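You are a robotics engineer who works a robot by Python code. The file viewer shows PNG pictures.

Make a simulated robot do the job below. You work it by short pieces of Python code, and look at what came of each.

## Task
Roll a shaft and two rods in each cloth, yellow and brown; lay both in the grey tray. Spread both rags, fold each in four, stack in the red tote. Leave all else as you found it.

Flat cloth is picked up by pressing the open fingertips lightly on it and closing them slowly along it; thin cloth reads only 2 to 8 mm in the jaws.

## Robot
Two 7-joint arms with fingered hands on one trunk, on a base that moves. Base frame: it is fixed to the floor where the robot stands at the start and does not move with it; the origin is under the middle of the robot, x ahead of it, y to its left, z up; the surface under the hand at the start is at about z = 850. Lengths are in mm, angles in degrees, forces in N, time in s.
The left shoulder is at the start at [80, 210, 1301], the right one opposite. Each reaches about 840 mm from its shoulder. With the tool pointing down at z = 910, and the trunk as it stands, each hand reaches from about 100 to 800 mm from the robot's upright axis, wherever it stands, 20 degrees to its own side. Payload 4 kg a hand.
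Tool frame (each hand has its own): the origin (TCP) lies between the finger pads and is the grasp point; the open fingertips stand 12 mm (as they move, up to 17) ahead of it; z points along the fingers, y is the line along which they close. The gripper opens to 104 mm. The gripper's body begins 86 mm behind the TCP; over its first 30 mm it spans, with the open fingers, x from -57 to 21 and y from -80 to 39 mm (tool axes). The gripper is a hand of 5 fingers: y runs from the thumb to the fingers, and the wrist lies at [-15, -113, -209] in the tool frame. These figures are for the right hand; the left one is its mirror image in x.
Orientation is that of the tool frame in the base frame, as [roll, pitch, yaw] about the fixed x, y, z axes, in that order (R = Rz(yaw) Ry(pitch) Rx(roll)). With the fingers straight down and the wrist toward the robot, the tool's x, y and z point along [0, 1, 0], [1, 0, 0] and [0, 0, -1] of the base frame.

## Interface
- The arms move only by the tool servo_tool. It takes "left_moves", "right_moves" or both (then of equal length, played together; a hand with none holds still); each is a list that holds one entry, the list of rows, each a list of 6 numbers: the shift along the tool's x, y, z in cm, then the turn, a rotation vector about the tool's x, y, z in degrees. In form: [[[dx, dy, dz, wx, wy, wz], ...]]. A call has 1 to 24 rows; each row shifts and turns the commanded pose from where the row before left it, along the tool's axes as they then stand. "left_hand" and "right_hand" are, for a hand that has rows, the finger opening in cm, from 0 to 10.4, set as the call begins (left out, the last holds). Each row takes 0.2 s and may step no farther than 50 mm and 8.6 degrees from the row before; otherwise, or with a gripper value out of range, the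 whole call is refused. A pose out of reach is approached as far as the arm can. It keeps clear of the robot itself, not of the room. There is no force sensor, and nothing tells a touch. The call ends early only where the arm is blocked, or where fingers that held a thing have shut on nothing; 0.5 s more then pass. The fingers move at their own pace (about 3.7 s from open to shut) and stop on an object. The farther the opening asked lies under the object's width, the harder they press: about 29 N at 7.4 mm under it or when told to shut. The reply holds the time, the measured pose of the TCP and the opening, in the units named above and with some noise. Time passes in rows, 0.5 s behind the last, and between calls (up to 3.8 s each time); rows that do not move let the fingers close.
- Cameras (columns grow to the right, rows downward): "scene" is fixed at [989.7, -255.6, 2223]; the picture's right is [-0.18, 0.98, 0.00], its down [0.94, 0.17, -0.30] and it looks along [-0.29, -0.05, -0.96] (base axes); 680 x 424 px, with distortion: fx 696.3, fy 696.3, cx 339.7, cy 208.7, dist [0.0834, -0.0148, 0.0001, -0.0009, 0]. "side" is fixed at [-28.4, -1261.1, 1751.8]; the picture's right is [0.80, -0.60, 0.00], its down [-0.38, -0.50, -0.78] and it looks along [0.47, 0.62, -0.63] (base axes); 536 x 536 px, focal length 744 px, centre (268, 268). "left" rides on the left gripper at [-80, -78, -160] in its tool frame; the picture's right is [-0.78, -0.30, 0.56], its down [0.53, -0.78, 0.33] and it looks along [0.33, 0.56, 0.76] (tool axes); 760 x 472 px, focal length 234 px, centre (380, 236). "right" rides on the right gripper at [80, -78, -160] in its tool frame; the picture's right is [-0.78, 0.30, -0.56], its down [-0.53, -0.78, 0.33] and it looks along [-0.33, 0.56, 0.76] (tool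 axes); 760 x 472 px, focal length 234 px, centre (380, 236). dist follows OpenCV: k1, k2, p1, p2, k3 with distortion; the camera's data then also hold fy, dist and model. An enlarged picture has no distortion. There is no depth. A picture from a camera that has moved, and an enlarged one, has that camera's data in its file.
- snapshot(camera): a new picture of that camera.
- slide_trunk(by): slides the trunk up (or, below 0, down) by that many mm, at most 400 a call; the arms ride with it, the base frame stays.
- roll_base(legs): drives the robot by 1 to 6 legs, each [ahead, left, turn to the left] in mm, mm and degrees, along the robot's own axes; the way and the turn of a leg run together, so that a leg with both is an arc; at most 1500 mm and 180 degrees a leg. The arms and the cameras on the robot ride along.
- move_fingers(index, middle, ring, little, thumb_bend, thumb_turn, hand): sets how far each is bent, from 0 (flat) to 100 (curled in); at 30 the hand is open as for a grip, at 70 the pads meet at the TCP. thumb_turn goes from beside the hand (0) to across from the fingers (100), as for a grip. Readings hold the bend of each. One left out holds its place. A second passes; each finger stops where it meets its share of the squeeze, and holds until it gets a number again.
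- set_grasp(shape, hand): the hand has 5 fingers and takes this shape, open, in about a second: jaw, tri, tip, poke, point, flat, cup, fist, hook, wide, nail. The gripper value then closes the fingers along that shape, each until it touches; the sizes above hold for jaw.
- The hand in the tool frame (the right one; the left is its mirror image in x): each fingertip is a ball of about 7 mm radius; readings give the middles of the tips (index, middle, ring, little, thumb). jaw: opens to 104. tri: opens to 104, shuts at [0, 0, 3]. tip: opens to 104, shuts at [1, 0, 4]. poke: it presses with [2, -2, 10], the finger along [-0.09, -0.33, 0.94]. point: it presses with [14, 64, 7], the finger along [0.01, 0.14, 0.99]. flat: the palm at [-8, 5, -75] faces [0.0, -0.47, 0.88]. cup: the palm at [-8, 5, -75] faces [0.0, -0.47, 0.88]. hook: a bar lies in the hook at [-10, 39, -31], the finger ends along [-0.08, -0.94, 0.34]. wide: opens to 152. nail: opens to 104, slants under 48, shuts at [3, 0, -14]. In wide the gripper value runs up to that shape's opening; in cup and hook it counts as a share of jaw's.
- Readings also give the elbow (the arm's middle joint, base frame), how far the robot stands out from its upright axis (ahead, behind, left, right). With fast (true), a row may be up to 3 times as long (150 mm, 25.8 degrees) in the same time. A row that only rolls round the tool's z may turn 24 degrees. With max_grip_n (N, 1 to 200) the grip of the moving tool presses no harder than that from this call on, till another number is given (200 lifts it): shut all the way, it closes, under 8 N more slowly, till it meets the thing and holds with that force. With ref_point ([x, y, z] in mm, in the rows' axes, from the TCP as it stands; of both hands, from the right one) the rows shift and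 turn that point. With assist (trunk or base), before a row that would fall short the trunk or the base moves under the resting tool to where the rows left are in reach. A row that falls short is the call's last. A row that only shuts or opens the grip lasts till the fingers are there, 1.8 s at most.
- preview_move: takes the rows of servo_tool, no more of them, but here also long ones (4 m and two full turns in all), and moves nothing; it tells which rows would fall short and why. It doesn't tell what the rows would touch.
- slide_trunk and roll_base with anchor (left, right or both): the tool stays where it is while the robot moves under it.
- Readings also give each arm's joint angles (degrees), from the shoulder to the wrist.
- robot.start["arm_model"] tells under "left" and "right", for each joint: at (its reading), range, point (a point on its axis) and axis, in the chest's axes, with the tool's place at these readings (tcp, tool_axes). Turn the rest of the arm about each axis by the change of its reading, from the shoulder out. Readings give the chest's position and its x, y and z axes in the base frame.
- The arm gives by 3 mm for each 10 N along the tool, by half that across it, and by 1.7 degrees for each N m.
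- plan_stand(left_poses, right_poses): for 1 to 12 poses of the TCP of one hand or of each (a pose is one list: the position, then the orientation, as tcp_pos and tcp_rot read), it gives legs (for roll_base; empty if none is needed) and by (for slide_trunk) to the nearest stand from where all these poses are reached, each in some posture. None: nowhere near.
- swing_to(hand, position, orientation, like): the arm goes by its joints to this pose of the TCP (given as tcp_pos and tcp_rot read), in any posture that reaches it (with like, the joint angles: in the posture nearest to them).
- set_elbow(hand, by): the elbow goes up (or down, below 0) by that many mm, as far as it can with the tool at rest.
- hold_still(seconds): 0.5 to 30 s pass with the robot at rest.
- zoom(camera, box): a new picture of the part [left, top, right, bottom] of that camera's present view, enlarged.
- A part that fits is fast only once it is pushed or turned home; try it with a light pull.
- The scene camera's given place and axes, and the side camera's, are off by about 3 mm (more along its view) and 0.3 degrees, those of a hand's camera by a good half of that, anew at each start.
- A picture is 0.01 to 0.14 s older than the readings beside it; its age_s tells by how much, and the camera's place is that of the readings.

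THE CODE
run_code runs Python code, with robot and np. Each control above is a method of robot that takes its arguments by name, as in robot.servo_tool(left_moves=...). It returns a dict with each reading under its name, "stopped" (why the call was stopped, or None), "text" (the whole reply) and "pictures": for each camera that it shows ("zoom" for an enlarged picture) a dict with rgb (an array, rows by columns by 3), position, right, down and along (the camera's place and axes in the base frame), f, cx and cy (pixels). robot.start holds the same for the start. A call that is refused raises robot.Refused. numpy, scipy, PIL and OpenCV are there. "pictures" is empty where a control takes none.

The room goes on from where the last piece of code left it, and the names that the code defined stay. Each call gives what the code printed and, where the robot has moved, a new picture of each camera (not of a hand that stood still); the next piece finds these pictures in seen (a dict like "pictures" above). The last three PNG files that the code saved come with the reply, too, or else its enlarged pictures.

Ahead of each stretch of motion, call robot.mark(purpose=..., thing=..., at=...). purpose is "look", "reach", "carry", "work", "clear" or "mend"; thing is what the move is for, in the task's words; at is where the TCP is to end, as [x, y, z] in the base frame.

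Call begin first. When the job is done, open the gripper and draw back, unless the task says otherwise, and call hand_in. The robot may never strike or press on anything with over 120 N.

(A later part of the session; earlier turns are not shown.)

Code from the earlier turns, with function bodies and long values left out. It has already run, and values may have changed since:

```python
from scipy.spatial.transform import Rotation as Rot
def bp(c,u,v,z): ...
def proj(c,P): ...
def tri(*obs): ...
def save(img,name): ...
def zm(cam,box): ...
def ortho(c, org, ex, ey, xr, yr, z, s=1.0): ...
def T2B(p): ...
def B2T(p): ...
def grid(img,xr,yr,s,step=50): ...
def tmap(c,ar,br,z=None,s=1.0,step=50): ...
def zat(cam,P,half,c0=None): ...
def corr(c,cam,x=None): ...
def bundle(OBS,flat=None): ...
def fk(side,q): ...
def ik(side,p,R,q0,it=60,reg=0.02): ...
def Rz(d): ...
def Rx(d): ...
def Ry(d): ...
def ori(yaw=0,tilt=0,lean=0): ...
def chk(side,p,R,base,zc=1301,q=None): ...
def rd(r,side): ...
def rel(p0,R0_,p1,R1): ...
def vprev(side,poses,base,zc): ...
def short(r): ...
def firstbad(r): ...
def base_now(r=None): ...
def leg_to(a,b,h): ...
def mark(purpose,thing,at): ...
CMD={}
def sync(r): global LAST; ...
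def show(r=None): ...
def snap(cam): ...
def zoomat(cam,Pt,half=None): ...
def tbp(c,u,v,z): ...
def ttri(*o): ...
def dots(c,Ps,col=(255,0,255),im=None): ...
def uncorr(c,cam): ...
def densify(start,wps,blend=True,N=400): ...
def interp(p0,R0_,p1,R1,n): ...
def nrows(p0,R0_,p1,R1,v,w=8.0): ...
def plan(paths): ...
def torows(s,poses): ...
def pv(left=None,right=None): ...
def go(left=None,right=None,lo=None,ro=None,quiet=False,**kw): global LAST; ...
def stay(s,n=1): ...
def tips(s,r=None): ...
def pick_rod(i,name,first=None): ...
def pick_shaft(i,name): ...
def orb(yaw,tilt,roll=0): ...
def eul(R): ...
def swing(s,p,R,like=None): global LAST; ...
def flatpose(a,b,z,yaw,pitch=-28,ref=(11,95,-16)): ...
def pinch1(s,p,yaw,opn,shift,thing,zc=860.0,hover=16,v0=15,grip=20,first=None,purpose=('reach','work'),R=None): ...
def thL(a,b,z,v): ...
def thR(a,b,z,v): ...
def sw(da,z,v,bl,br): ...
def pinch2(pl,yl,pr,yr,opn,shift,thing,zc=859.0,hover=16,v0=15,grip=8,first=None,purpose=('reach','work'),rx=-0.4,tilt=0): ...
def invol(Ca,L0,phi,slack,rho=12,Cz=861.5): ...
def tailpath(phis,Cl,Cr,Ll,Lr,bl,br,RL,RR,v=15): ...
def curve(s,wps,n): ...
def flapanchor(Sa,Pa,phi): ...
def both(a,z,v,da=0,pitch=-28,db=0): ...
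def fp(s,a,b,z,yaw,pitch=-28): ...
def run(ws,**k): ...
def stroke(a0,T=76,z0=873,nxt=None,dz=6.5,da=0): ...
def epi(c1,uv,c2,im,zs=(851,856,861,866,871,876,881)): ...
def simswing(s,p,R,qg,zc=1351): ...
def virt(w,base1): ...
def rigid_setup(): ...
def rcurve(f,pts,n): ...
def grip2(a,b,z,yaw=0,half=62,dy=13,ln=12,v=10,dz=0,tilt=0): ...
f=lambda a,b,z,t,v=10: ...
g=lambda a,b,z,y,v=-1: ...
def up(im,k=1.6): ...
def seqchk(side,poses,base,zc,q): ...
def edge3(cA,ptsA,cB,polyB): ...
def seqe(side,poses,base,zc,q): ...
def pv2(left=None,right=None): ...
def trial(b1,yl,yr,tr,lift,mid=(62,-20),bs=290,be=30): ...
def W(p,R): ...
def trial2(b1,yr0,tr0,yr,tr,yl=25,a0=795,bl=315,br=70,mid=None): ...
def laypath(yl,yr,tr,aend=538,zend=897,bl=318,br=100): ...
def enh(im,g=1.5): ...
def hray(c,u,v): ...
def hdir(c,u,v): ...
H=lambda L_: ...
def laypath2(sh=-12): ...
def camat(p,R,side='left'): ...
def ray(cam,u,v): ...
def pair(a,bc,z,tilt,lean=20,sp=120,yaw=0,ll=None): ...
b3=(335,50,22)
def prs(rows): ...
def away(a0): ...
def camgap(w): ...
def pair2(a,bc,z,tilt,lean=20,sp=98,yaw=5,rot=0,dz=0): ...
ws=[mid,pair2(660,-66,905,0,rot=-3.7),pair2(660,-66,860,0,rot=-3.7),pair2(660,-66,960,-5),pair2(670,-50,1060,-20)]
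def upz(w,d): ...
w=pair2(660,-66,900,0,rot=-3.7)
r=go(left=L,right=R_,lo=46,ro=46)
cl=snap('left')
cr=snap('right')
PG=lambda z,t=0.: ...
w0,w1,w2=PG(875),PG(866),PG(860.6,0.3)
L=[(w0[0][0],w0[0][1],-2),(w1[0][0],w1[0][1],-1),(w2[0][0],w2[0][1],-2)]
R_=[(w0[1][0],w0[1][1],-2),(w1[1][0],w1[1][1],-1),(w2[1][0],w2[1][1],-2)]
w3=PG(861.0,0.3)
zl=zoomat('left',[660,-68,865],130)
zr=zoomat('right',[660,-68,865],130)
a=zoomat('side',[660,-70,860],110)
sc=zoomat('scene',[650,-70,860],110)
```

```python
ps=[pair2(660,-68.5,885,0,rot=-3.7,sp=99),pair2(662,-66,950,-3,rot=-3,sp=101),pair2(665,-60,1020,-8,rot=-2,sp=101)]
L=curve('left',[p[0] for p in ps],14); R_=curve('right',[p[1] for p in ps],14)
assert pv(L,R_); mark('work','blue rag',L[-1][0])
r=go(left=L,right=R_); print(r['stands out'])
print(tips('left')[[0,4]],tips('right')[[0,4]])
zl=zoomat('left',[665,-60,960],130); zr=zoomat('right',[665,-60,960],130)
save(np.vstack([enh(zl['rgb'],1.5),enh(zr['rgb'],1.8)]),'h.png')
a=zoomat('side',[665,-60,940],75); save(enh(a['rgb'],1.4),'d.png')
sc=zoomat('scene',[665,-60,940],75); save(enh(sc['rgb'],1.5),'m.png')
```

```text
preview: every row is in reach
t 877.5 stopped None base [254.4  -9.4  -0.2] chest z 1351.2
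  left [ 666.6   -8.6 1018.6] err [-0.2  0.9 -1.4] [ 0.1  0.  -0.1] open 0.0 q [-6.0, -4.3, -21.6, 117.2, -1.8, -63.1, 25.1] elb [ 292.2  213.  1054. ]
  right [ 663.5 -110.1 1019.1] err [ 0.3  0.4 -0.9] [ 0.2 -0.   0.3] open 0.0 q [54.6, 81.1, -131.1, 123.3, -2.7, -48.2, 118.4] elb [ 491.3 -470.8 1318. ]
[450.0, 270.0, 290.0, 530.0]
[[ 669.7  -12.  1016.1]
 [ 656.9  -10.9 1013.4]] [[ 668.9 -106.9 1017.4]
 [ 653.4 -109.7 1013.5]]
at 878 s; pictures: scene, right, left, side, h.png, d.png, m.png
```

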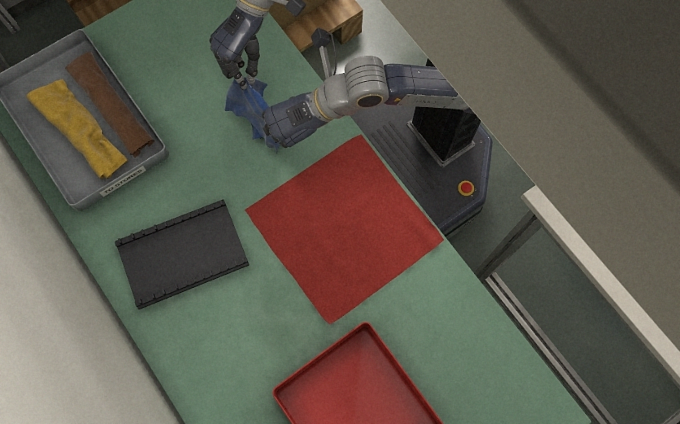

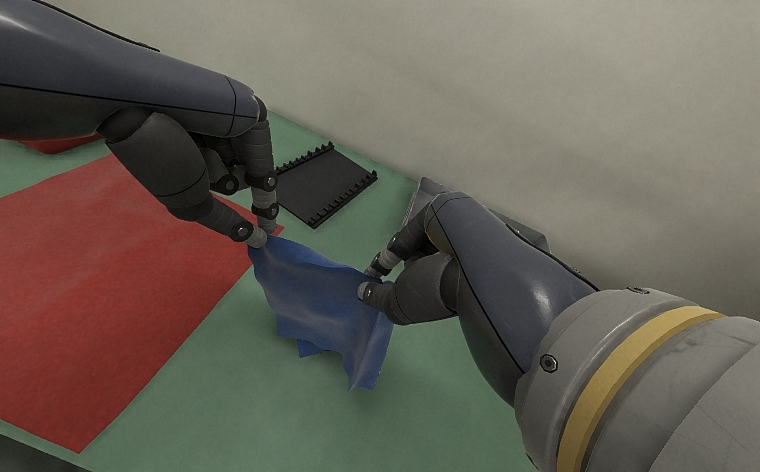

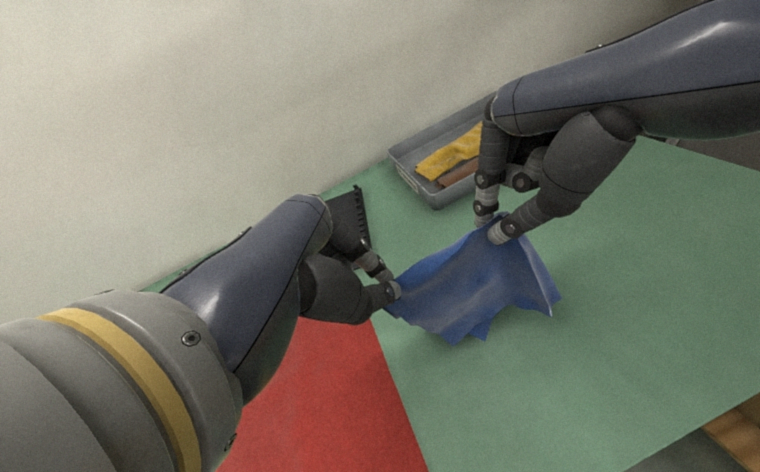

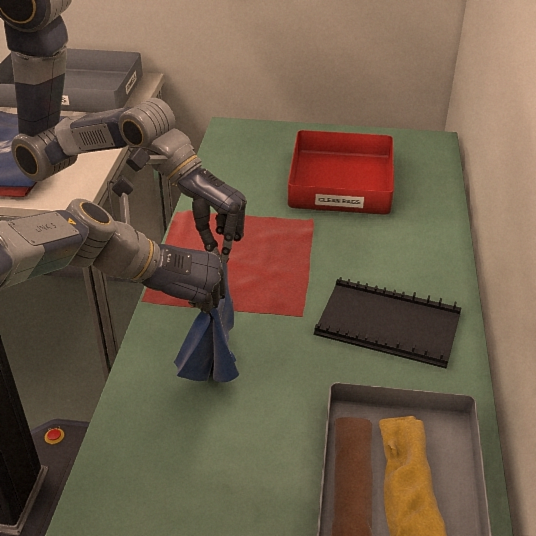

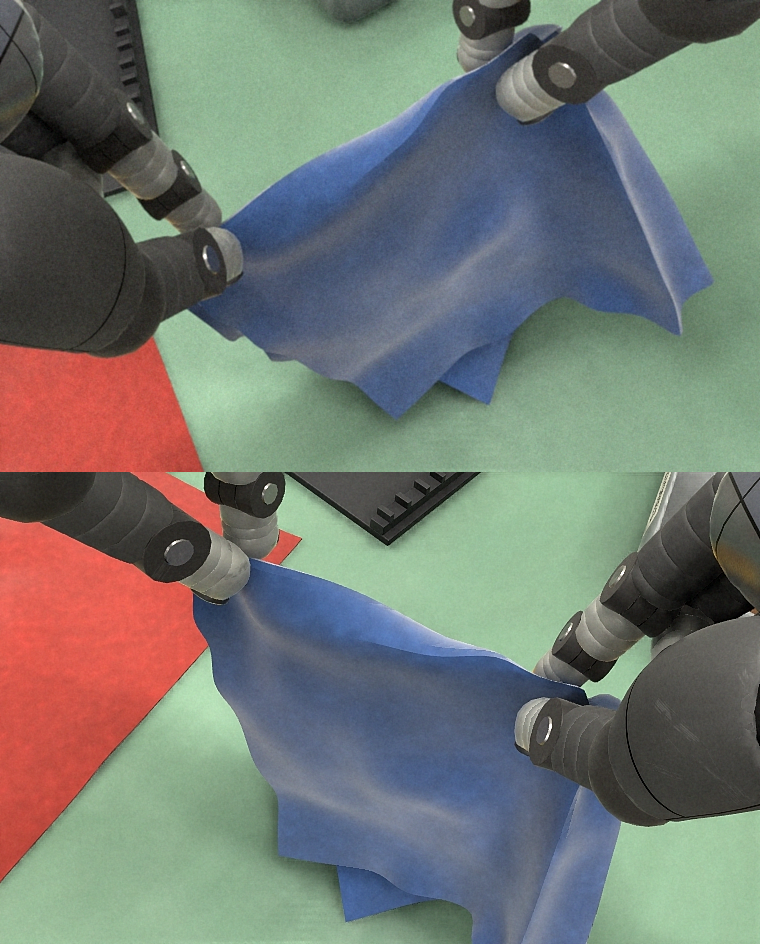

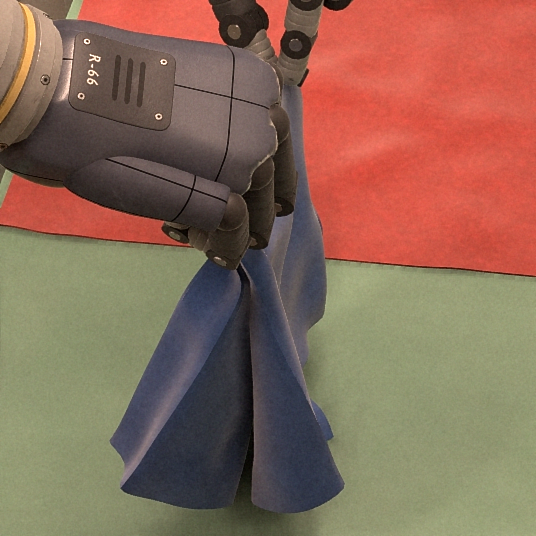

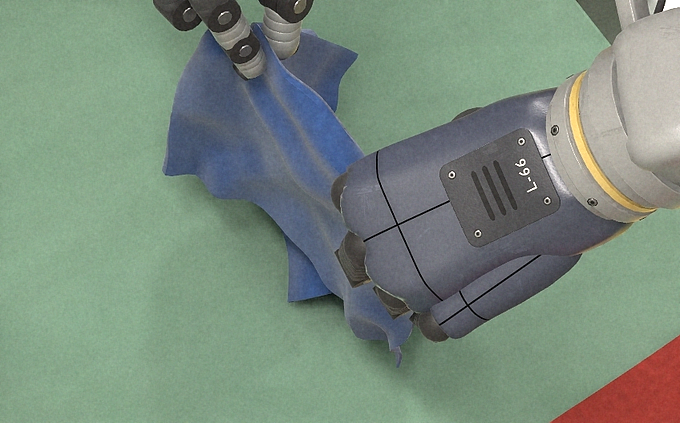

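```python
zr2=zoomat('right',[655,-80,900],75); zl2=zoomat('left',[655,-80,900],75)
save(np.vstack([enh(zl2['rgb'],1.6),enh(zr2['rgb'],2.0)]),'h.png')
print('outer near',ttri((zl,397,418),(zr,278,856-472)))
print('inner ?',ttri((zl,489,403),(zr,346,921-472)))
print('inner ? scene',ttri((zl,489,403),(sc,289,301)))
print('scene far outer',[tbp(sc,399,366,z) for z in (870,890,910)])
print('right near',ttri((zl,680,334),(a,122,488)),ttri((zl,712,284),(a,122,488)),ttri((zl,680,334),(a,110,442)),ttri((zl,712,284),(sc,357,54)))
print('right far',ttri((sc,164,174),(a,344,487)))
z6=zoomat('right',[662,-8,1010],45); z7=zoomat('left',[662,-3,1005],55)
save(np.vstack([enh(z7['rgb'],1.6),enh(z6['rgb'],2.0)]),'g.png')
```

```text
outer near (array([638. , -39.6, 856. ]), array([1.4, 1.4]))
inner ? (array([628.3, -77.2, 847.4]), array([1.2, 1.2]))
inner ? scene (array([ 667.2, -114.1,  721. ]), array([17.4, 17.4]))
scene far outer [array([673.6, -10.3, 870. ]), array([676.7,  -2.6, 890. ]), array([679.9,   5. , 910. ])]
right near (array([ 612.4, -145.9,  880. ]), array([0.4, 0.4])) (array([ 617.6, -161. ,  897. ]), array([0., 0.])) (array([ 607.7, -137.7,  900.3]), array([0.6, 0.6])) (array([ 611.3, -137.4,  924.2]), array([8.8, 8.8]))
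right far (array([ 712.2, -143.5,  892.4]), array([0.2, 0.2]))
at 878 s; pictures: h.png, g.png
```

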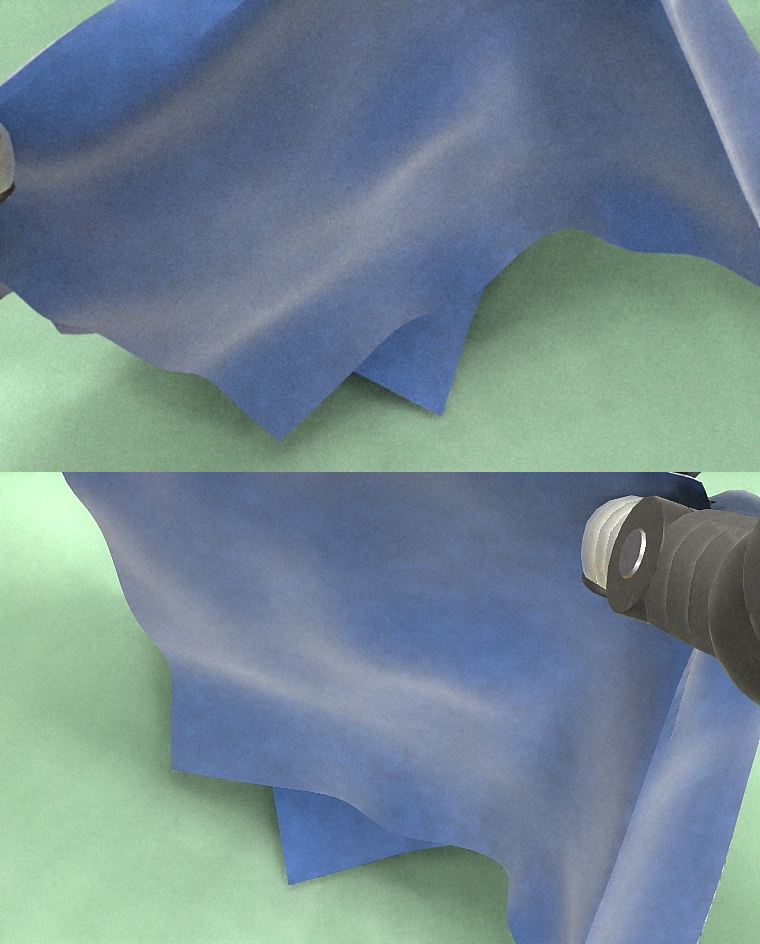

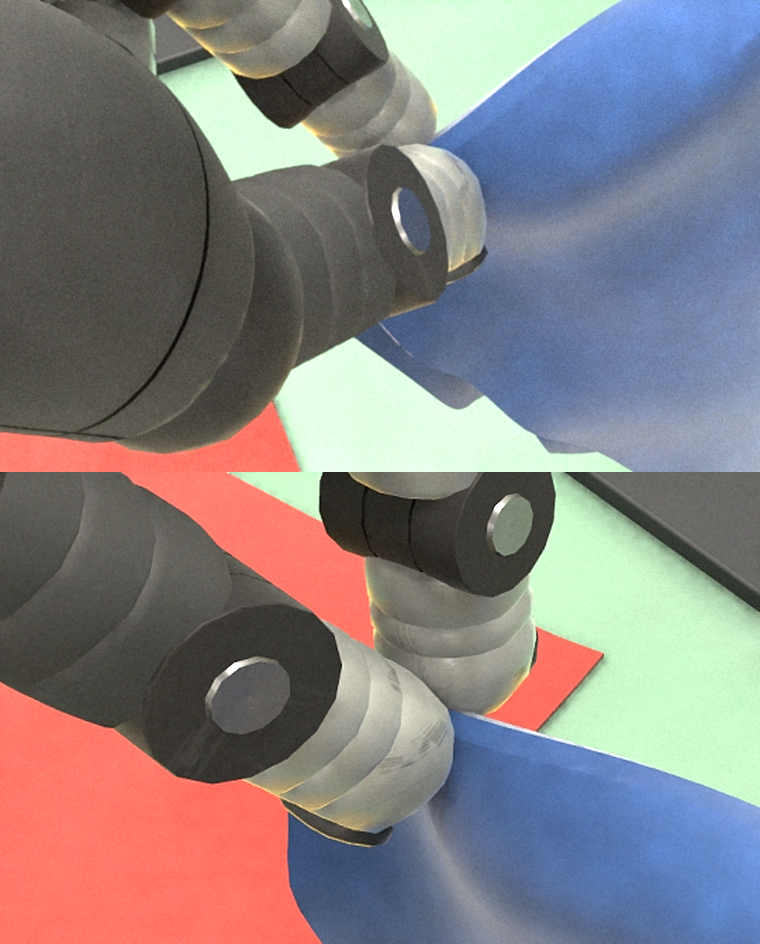

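```python
pR,RR_=CMD['right']; pL,RL_=CMD['left']
R1=[(pR+[0,-3,2],RR_,-3)]+[]
Rh=orb(35,-8,8)
L1=[(pL,RL_,-3)]
CMDs=dict(CMD)
R2=curve('right',[(pR+[0,-40,25],RR_,0),([640,-310,1010],Rh,0)],14)
L2=curve('left',[([640,-20,1075],orb(-7,-14,-14),0),([548,-100,1150],orb(-20,-28,-4),0)],14)
print([round(camgap((l,r_))) for l,r_ in zip(L2,R2)])
P=[(575,-98,1112,-27),(660,-92,1040,-22),(780,-82,945,-14),(868,-75,886,-10)]
Lx=[W([a_,b_,z],orb(-20,t,-2)) for a_,b_,z,t in P]
pv2(L2+Lx,R2+[R2[-1]]*4)
```

```text
[76, 81, 89, 99, 111, 124, 138, 154, 169, 184, 198, 211, 221, 229]
preview: every row is in reach
at 878 s; pictures: scene, side
```

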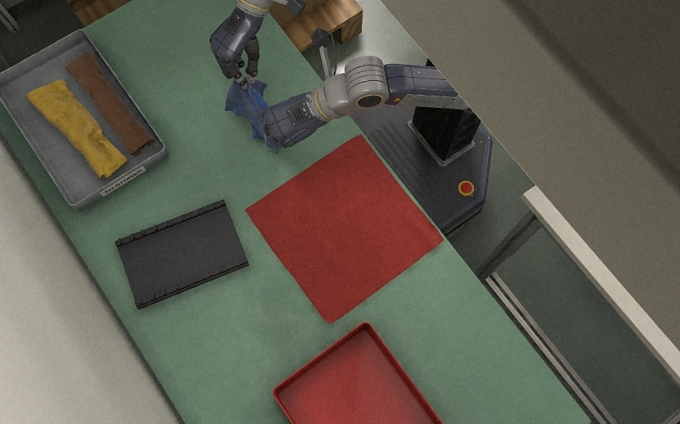

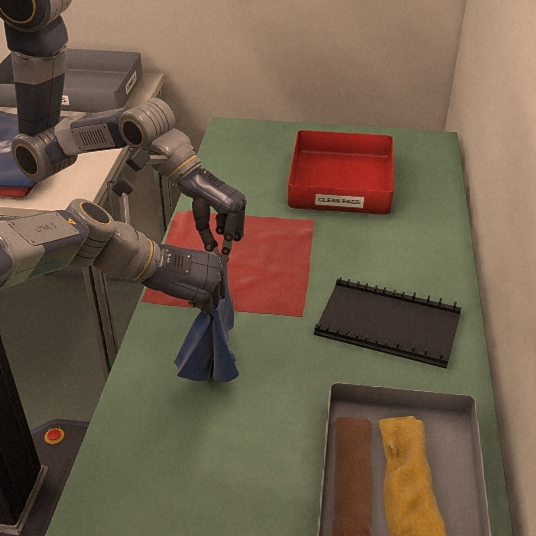

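```python
L2=curve('left',[([640,-15,1075],orb(-20,-14,-14),0),([548,-100,1140],ori(-75,-25),0)],15)
R2=curve('right',[(pR+[0,-50,25],RR_,0),([640,-320,1010],Rh,0)],15)
print([round(camgap((l,r_))) for l,r_ in zip(L2,R2)])
P=[(575,-98,1105,-80,-22),(660,-92,1035,-85,-16),(780,-82,945,-80,-10),(862,-75,886,-72,-6)]
Lx=[W([a_,b_,z],Ry(-8)@ori(y,t)) for a_,b_,z,y,t in P]
r=pv2(L2+Lx,R2+[R2[-1]]*4)
if 'every row' in r['text']:
    mark('mend','blue rag',L2[-1][0])
    go(right=[(pR+[0,-2,1],RR_,-4)],ro=40,quiet=True)
    r=go(left=L2,right=R2); print(r['stands out'],tips('left')[[0,4]])
    a=zoomat('side',[560,-100,980],120); save(enh(a['rgb'],1.4),'d.png')
    zr=zoomat('right',[560,-100,950],200); save(enh(zr['rgb'],1.8),'h.png')
```

```text
[79, 89, 103, 121, 144, 169, 195, 221, 247, 271, 293, 313, 330, 344, 354]
preview: every row is in reach
t 883.1 stopped None base [254.4  -9.4  -0.2] chest z 1350.5
  left [ 548.5  -99.3 1139.3] err [ 0.5  0.7 -0.7] [-0.   0.   0.3] open 0.0 q [-10.6, 7.6, -22.2, 129.3, 38.3, -82.1, -26.1] elb [ 355.   204.4 1051. ]
  right [ 640.3 -320.4 1009.2] err [ 0.3 -0.4 -0.8] [ 0.1 -0.2  0.1] open 39.0 q [91.0, 93.2, -130.5, 107.4, -25.7, 13.4, 96.3] elb [ 310.3 -517.  1380. ]
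[430.0, 270.0, 280.0, 570.0] [[ 547.9 -104.  1137. ]
 [ 543.2  -93.3 1131.6]]
at 884 s; pictures: scene, right, left, side, d.png, h.png
```

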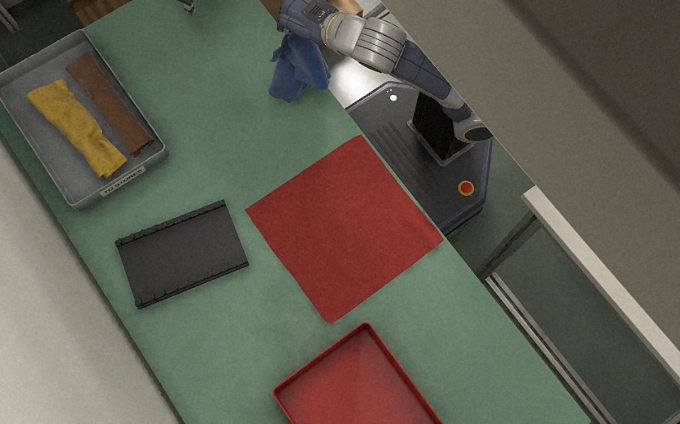

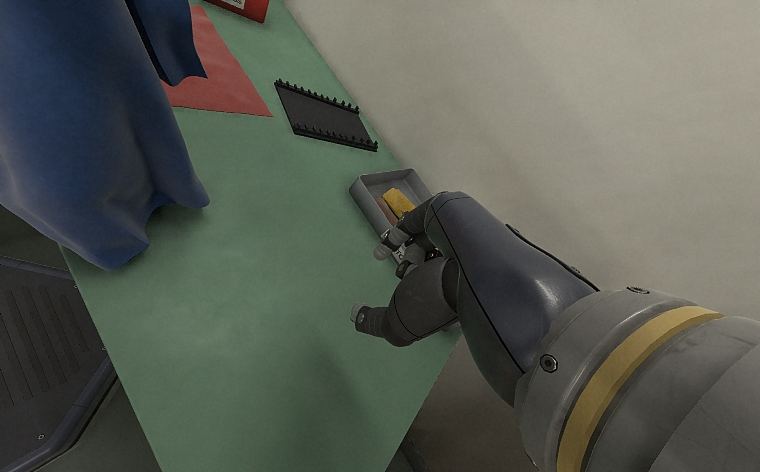

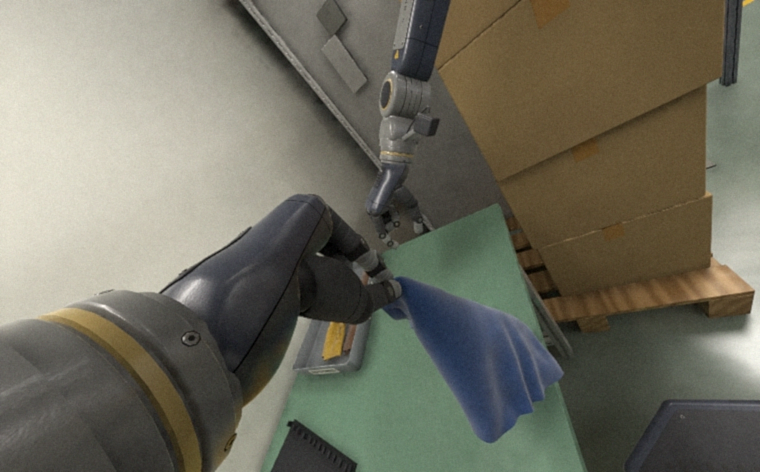

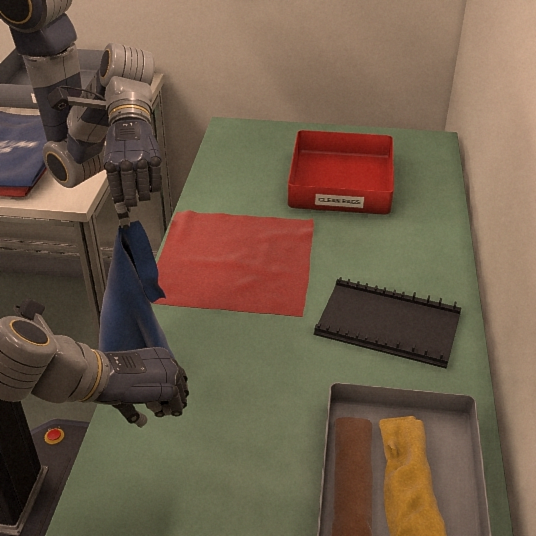

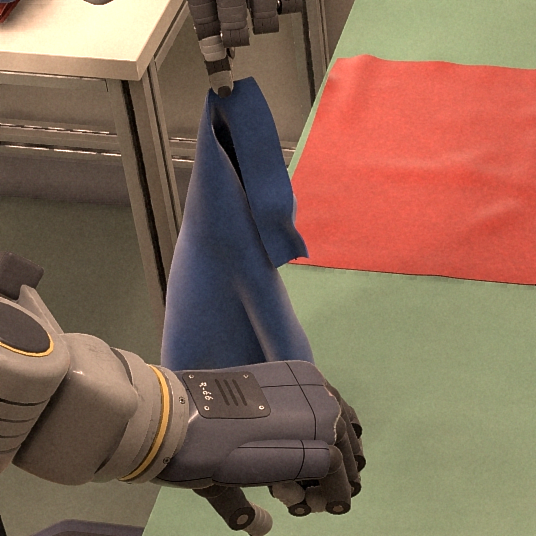

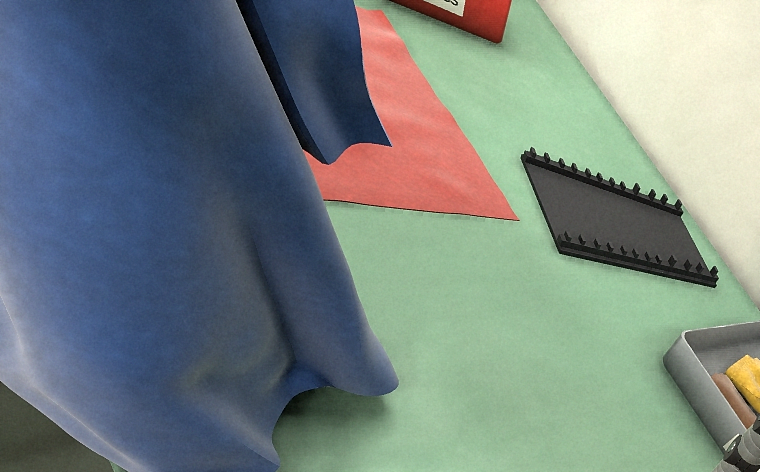

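```python
zr=zoomat('right',[560,-100,870],100); zl=zoomat('left',[550,-100,880],90); sc=zoomat('scene',[560,-100,880],57)
save(np.vstack([enh(zr['rgb'],2.0),enh(zl['rgb'],1.5)]),'h.png'); save(up(enh(sc['rgb'],1.7),1.4),'s.png')
```

```text
at 885 s; pictures: h.png, s.png
```

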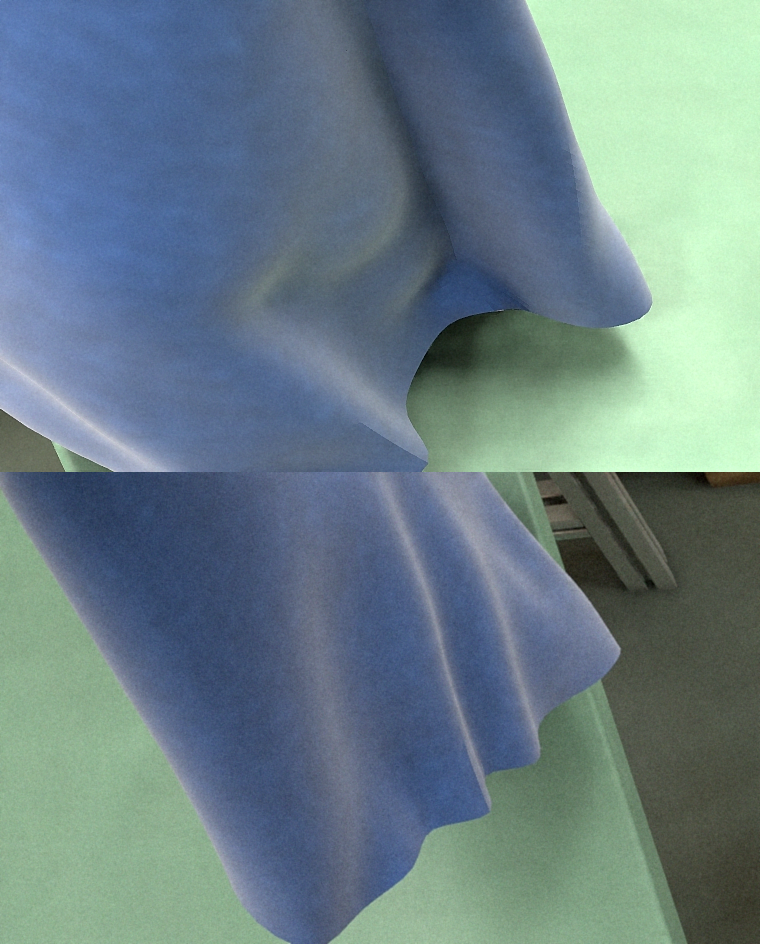

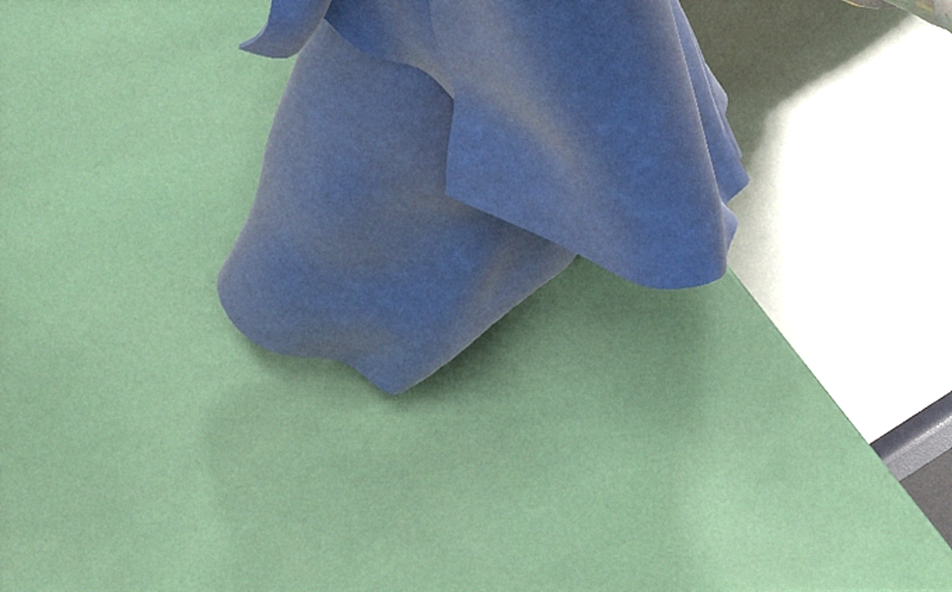

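```python
P=[(535,-100,1185,-78,-25),(585,-98,1150,-80,-24),(690,-92,1055,-85,-16),(800,-82,950,-80,-10),(864,-75,888,-72,-6)]
L=curve('left',[([a_,b_,z],Ry(-8 if i>1 else -3)@ori(y,t),0) for i,(a_,b_,z,y,t) in enumerate(P)],24)
assert pv(L); mark('mend','blue rag',L[-1][0])
r=go(left=L); print(tips('left')[[0,4]])
a=zoomat('side',[700,-90,870],120); save(enh(a['rgb'],1.4),'d.png')
sc=zoomat('scene',[690,-90,860],120); save(enh(tmap(sc,(490,900),(-260,60),854,2.2,20),1.5),'m.png')
zr=zoomat('right',[640,-100,860],150); save(enh(zr['rgb'],1.8),'h.png')
```

```text
preview: every row is in reach
t 890.6 stopped None base [254.4  -9.4  -0.2] chest z 1350.5
  left [864.  -74.8 886.6] err [ 0.   0.2 -1.4] [-0.2  0.2  0.1] open 0.0 q [-11.7, 45.5, -15.1, 32.4, 53.0, -48.8, -75.1] elb [ 529.9  165.2 1126. ]
  right [ 640.3 -320.5 1009. ] err [ 0.3 -0.5 -1. ] [ 0.  -0.1 -0. ] open 39.0 q [91.2, 93.3, -130.5, 107.7, -25.7, 13.3, 96.2] elb [ 308.9 -517.  1381. ]
[[863.9 -78.6 883. ]
 [858.9 -67.9 880.3]]
at 891 s; pictures: scene, left, side, d.png, m.png, h.png
```

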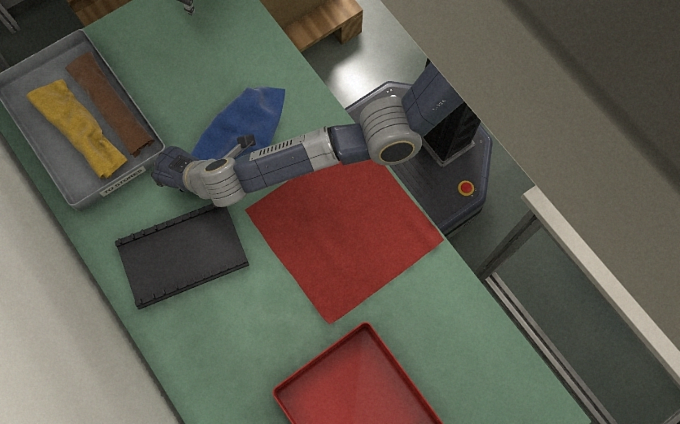

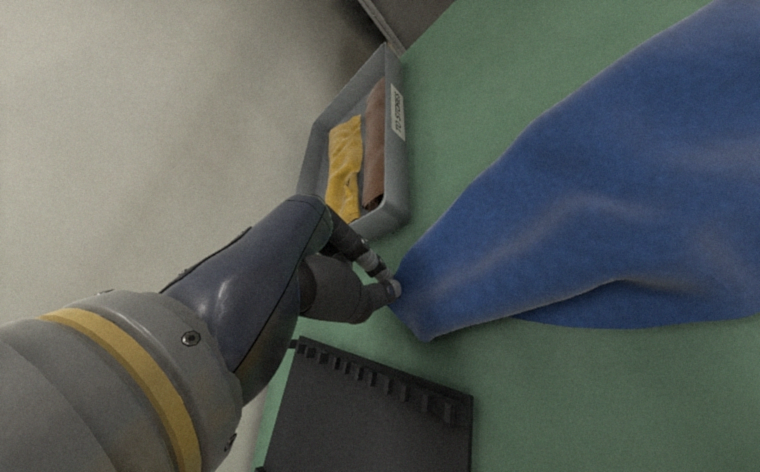

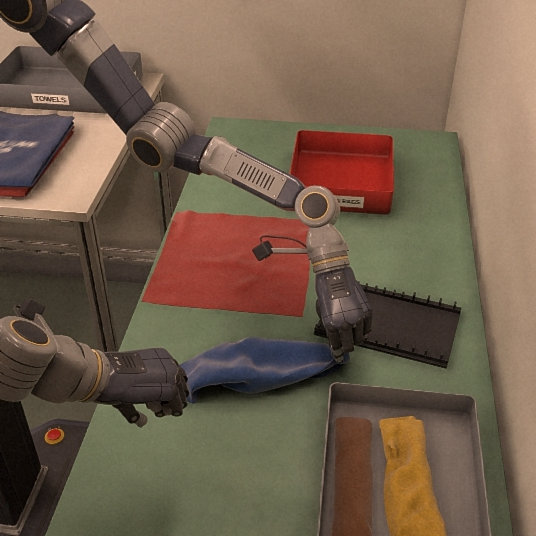

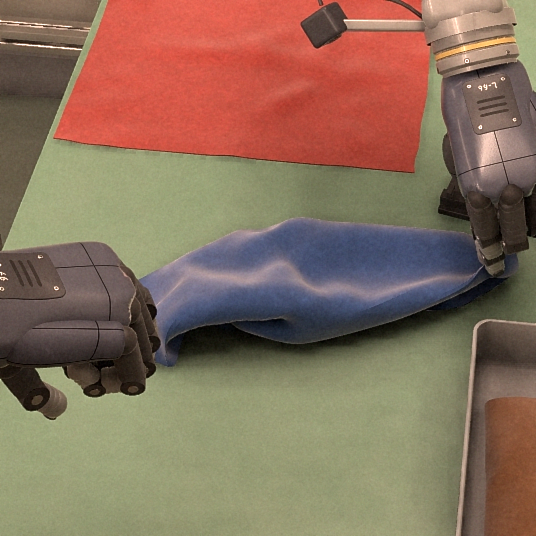

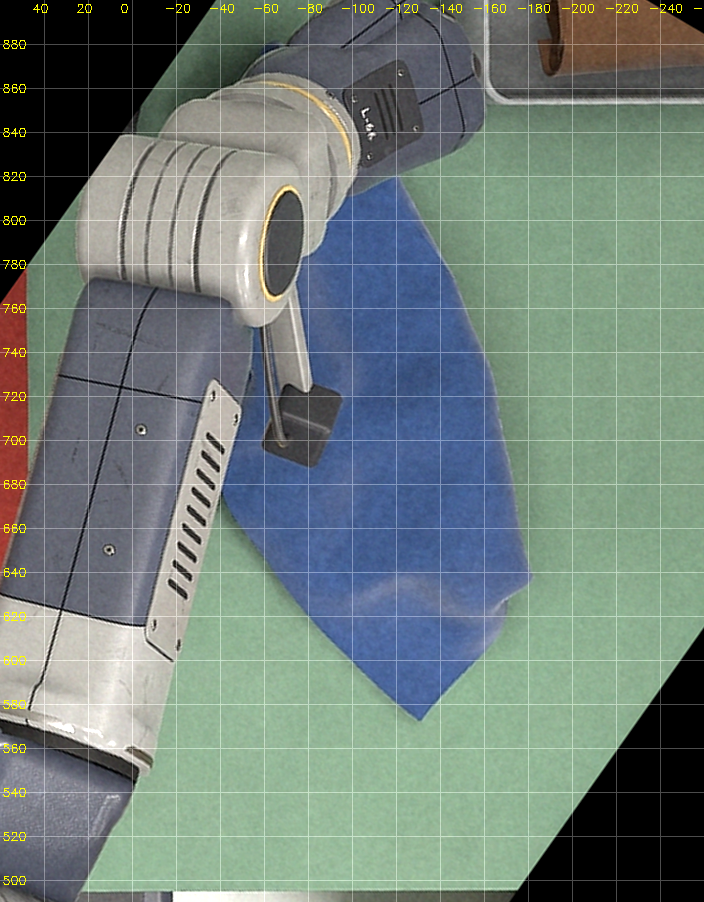

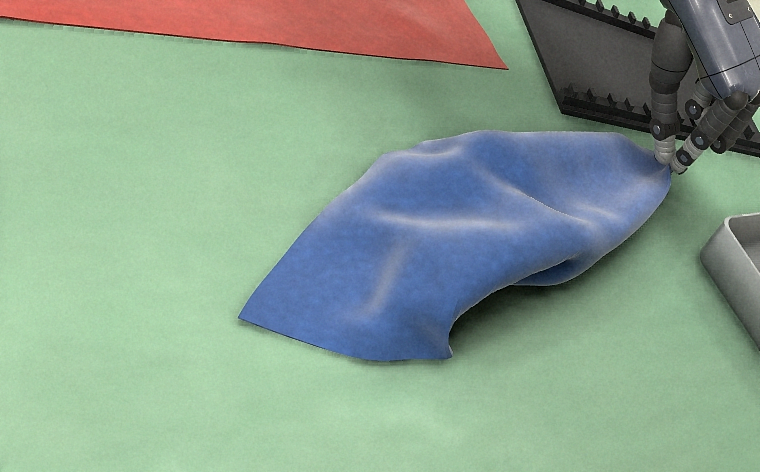

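```python
z1=zoomat('scene',[600,-135,852],40); z3=zoomat('right',[600,-135,852],63)
save(np.hstack([enh(tmap(z1,(555,665),(-195,-80),852,5,10),1.6),enh(tmap(z3,(555,665),(-195,-80),852,5,10),1.8)]),'m.png')
RK=orb(0,0)@Rx(0.0); pk=np.array([604.5,-131,859.6])
R_=curve('right',[([610,-190,960],orb(12,-3,2),0),(pk+[0,0,40],RK,0)],12)
assert pv(right=R_); mark('mend','blue rag',pk)
r=go(right=R_,ro=38); print(r['stands out'],tips('right')[[0,4]])
z3=zoomat('right',[600,-135,852],90)
save(enh(tmap(z3,(555,665),(-195,-80),852,5,10),1.8),'h.png')
```

```text
preview: every row is in reach
t 893.3 stopped None base [254.4  -9.4  -0.2] chest z 1351.0
  left [864.5 -74.4 886.5] err [ 0.5  0.6 -1.5] [-0.2  0.2  0.2] open 0.0 q [-11.8, 45.5, -15.2, 32.3, 53.0, -48.7, -75.1] elb [ 529.9  165.2 1127. ]
  right [ 604.6 -130.4  898.4] err [ 0.1  0.6 -1.2] [0.1 0.1 0. ] open 37.8 q [48.1, 59.9, -138.0, 113.0, -0.4, -71.3, 104.3] elb [ 499.7 -426.3 1213. ]
[660.0, 270.0, 290.0, 490.0] [[ 630.1 -130.5  894.2]
 [ 578.  -130.6  895.3]]
at 893 s; pictures: scene, right, side, m.png, h.png
```

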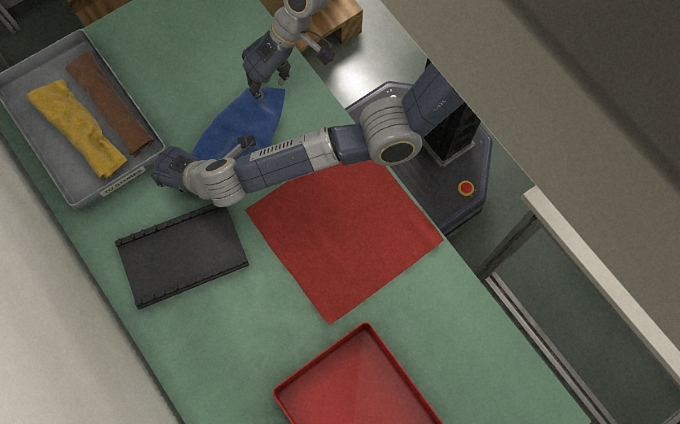

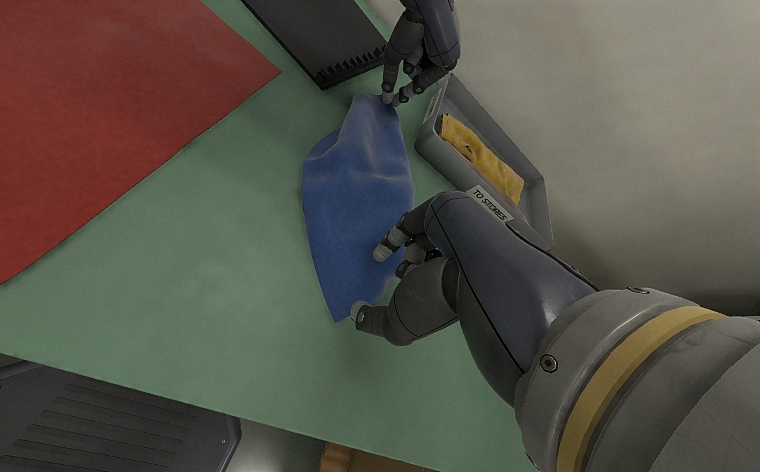

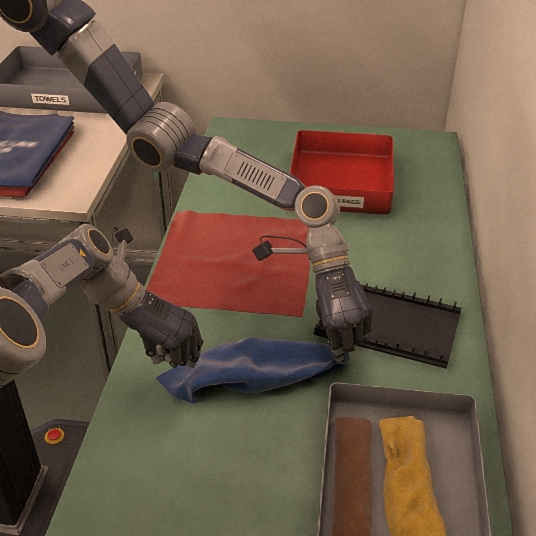

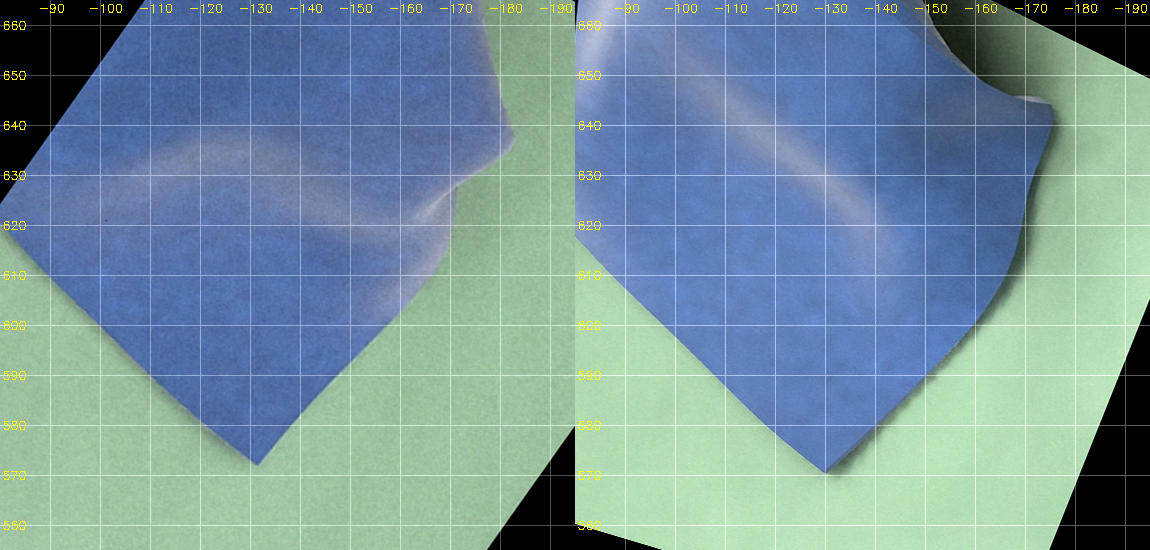

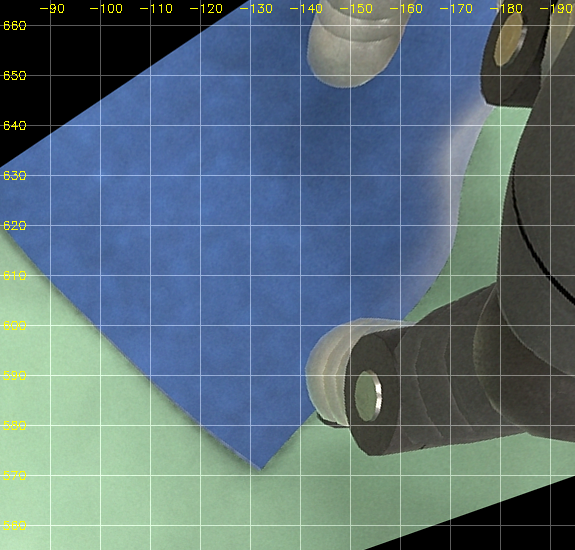

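```python
pk=np.array([607.5,-131.5,859.3]); RK=orb(0,0)@Rx(-0.4)
go(right=[(pk+[0,0,15],RK,-2),(pk+[0,0,5],RK,-1),(pk,RK,-2)]); print(tips('right')[[0,4]])
go(right=[(pk+[-3,0,.5],RK,-7),(pk+[-3,0,.5],RK,-2)],ro=0,max_grip_n=13); print(tips('right')[[0,4]])
z3=zoomat('right',[600,-131,862],64); z1=zoomat('side',[605,-131,862],45)
save(enh(z3['rgb'],1.8),'h.png'); save(enh(z1['rgb'],1.5),'d.png')
```

```text
t 894.6 stopped None base [254.4  -9.4  -0.2] chest z 1350.9
  left [863.6 -74.4 886.7] err [-0.4  0.6 -1.3] [-0.1  0.1  0.1] open 0.0 q [-11.8, 45.5, -15.2, 32.2, 53.0, -48.7, -75.2] elb [ 529.9  165.2 1127. ]
  right [ 607.5 -130.7  862. ] err [-0.   0.8  2.7] [-0.1  0.2 -0. ] open 38.1 q [47.1, 56.5, -140.6, 105.8, -4.2, -67.5, 107.0] elb [ 497.7 -417.1 1198. ]
[[ 633.  -130.8  857.9]
 [ 580.1 -131.9  859.3]]
t 898.3 stopped None base [254.4  -9.4  -0.2] chest z 1350.8
  left [864.  -74.4 886.8] err [-0.   0.6 -1.2] [-0.2  0.2  0.1] open 0.0 q [-11.8, 45.5, -15.2, 32.2, 53.0, -48.7, -75.1] elb [ 529.9  165.2 1127. ]
  right [ 605.4 -130.6  862.2] err [0.9 0.9 2.4] [ 0.   0.1 -0. ] open 0.0 q [47.4, 56.4, -140.9, 106.1, -4.5, -67.8, 107.2] elb [ 497.  -417.8 1198. ]
[[ 606.7 -126.9  857.8]
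 [ 594.  -131.   858.5]]
at 898 s; pictures: scene, right, side, h.png, d.png
```

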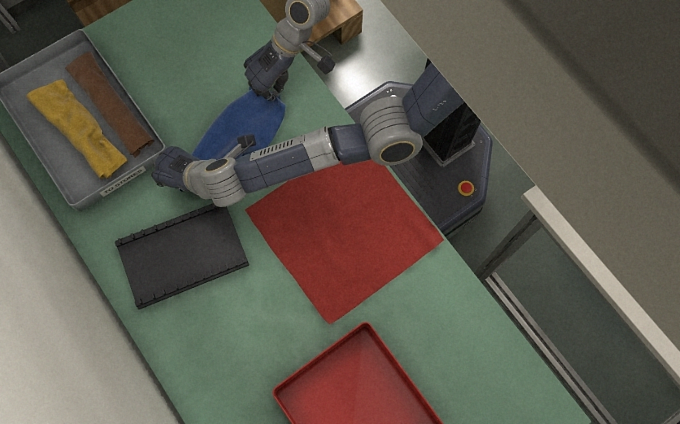

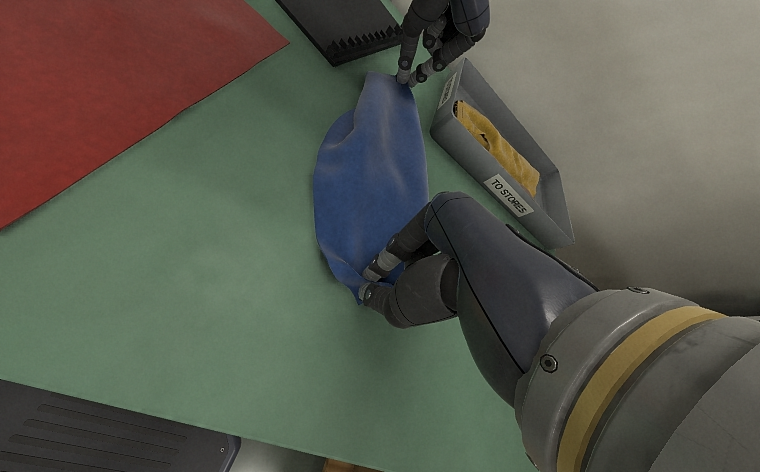

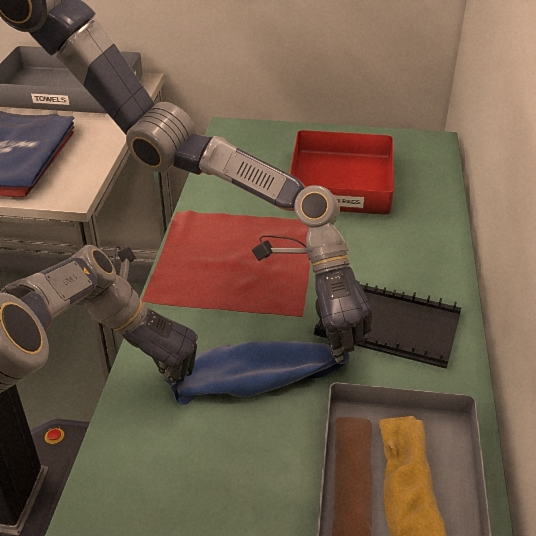

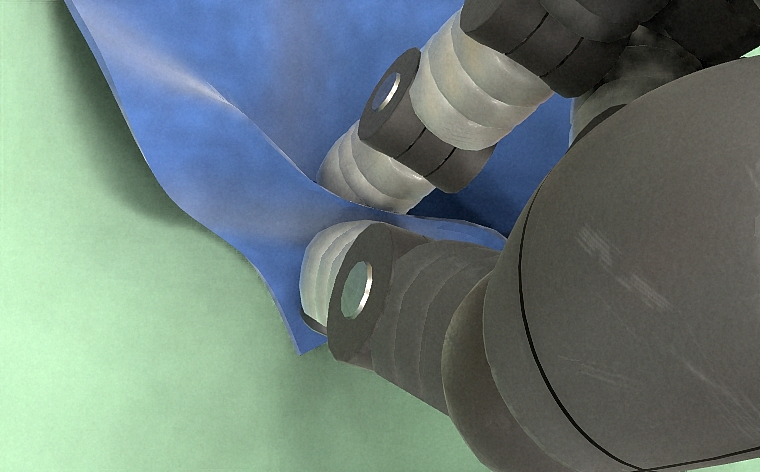

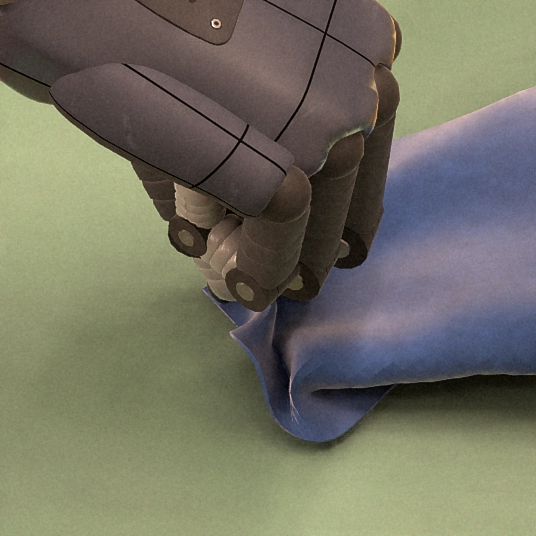

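```python
def linepath(keys,n):
    "keys: (ca,cb,z,ang,sp,RL,RR); returns dense rows for left and right"
    pl,RLc=CMD['left']; pr,RRc=CMD['right']; d=pl-pr
    K=[np.r_[(pl+pr)/2,np.degrees(np.arctan2(d[1],d[0]))*2,np.linalg.norm(d[:2]),d[2],np.zeros(6)]]
    for ca,cb,z,ang,sp,RL_,RR_ in keys:
        K.append(np.r_[ca,cb,z,ang*2,sp,0,Rot.from_matrix(RLc.T@RL_).as_rotvec()*100,Rot.from_matrix(RRc.T@RR_).as_rotvec()*100])
    X=np.array(K)
    for _ in range(4):
        if len(X)>2: X=np.vstack([X[:1],np.stack([.75*X[:-1]+.25*X[1:],.25*X[:-1]+.75*X[1:]],1).reshape(-1,X.shape[1])[1:-1],X[-1:]])
    s=np.r_[0,np.cumsum(np.linalg.norm(np.diff(X,axis=0),axis=1)+1e-9)]
    u=np.arange(1,n+1)/n; u=0.45*u+0.55*(3*u**2-2*u**3)
    Y=np.stack([np.interp(u*s[-1],s,X[:,k]) for k in range(X.shape[1])],1); L=[];R_=[]
    for y in Y:
        t=np.radians(y[3]/2); h=np.array([np.cos(t)*y[4],np.sin(t)*y[4],y[5]])/2
        L.append((y[:3]+h,RLc@Rot.from_rotvec(y[6:9]/100).as_matrix(),-1)); R_.append((y[:3]-h,RRc@Rot.from_rotvec(y[9:12]/100).as_matrix(),-1))
    return L,R_
L,R_=linepath([(725,-110,950,22,262,Ry(-8)@ori(-70,-10),ori(15,-8)),(630,-145,1075,65,264,ori(-68,-22),ori(55,-24)),(535,-155,1130,90,270,ori(-70,-28),ori(80,-32))],21)
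print([round(camgap((l,r_))) for l,r_ in zip(L,R_)])
assert pv(L,R_); mark('mend','blue rag',L[-1][0])
r=go(left=L,right=R_); print(r['stands out'],tips('left')[[0,4]],tips('right')[[0,4]])
a=zoomat('side',[540,-160,1000],140); save(enh(a['rgb'],1.4),'d.png')
zl=zoomat('left',[535,-160,1020],220); zr=zoomat('right',[535,-160,1020],220)
save(np.vstack([enh(zl['rgb'],1.4),enh(zr['rgb'],1.8)]),'h.png')
sc=zoomat('scene',[540,-100,980],110); save(enh(sc['rgb'],1.5),'s.png')
```

```text
[222, 228, 235, 244, 256, 270, 287, 305, 325, 346, 367, 387, 407, 426, 443, 459, 474, 487, 497, 506, 513]
preview: every row is in reach
t 903.1 stopped None base [254.4  -9.4  -0.2] chest z 1351.0
  left [ 535.5  -19.9 1129.3] err [ 0.5  0.1 -0.7] [-0.   0.1  0.1] open 0.0 q [2.8, -10.5, -12.3, 138.4, 50.9, -85.9, -44.2] elb [ 259.5  202.2 1060. ]
  right [ 535.4 -290.3 1129.7] err [ 0.4 -0.3 -0.3] [-0.2 -0.3 -0. ] open 0.0 q [103.0, 95.2, -117.3, 102.1, -16.1, 73.8, 65.6] elb [ 246.9 -504.8 1388. ]
[340.0, 270.0, 280.0, 550.0] [[ 535.3  -24.8 1127.3]
 [ 530.2  -15.8 1121.1]] [[ 533.9 -287.3 1127.7]
 [ 535.9 -298.3 1122.2]]
at 904 s; pictures: scene, right, left, side, d.png, h.png, s.png
```

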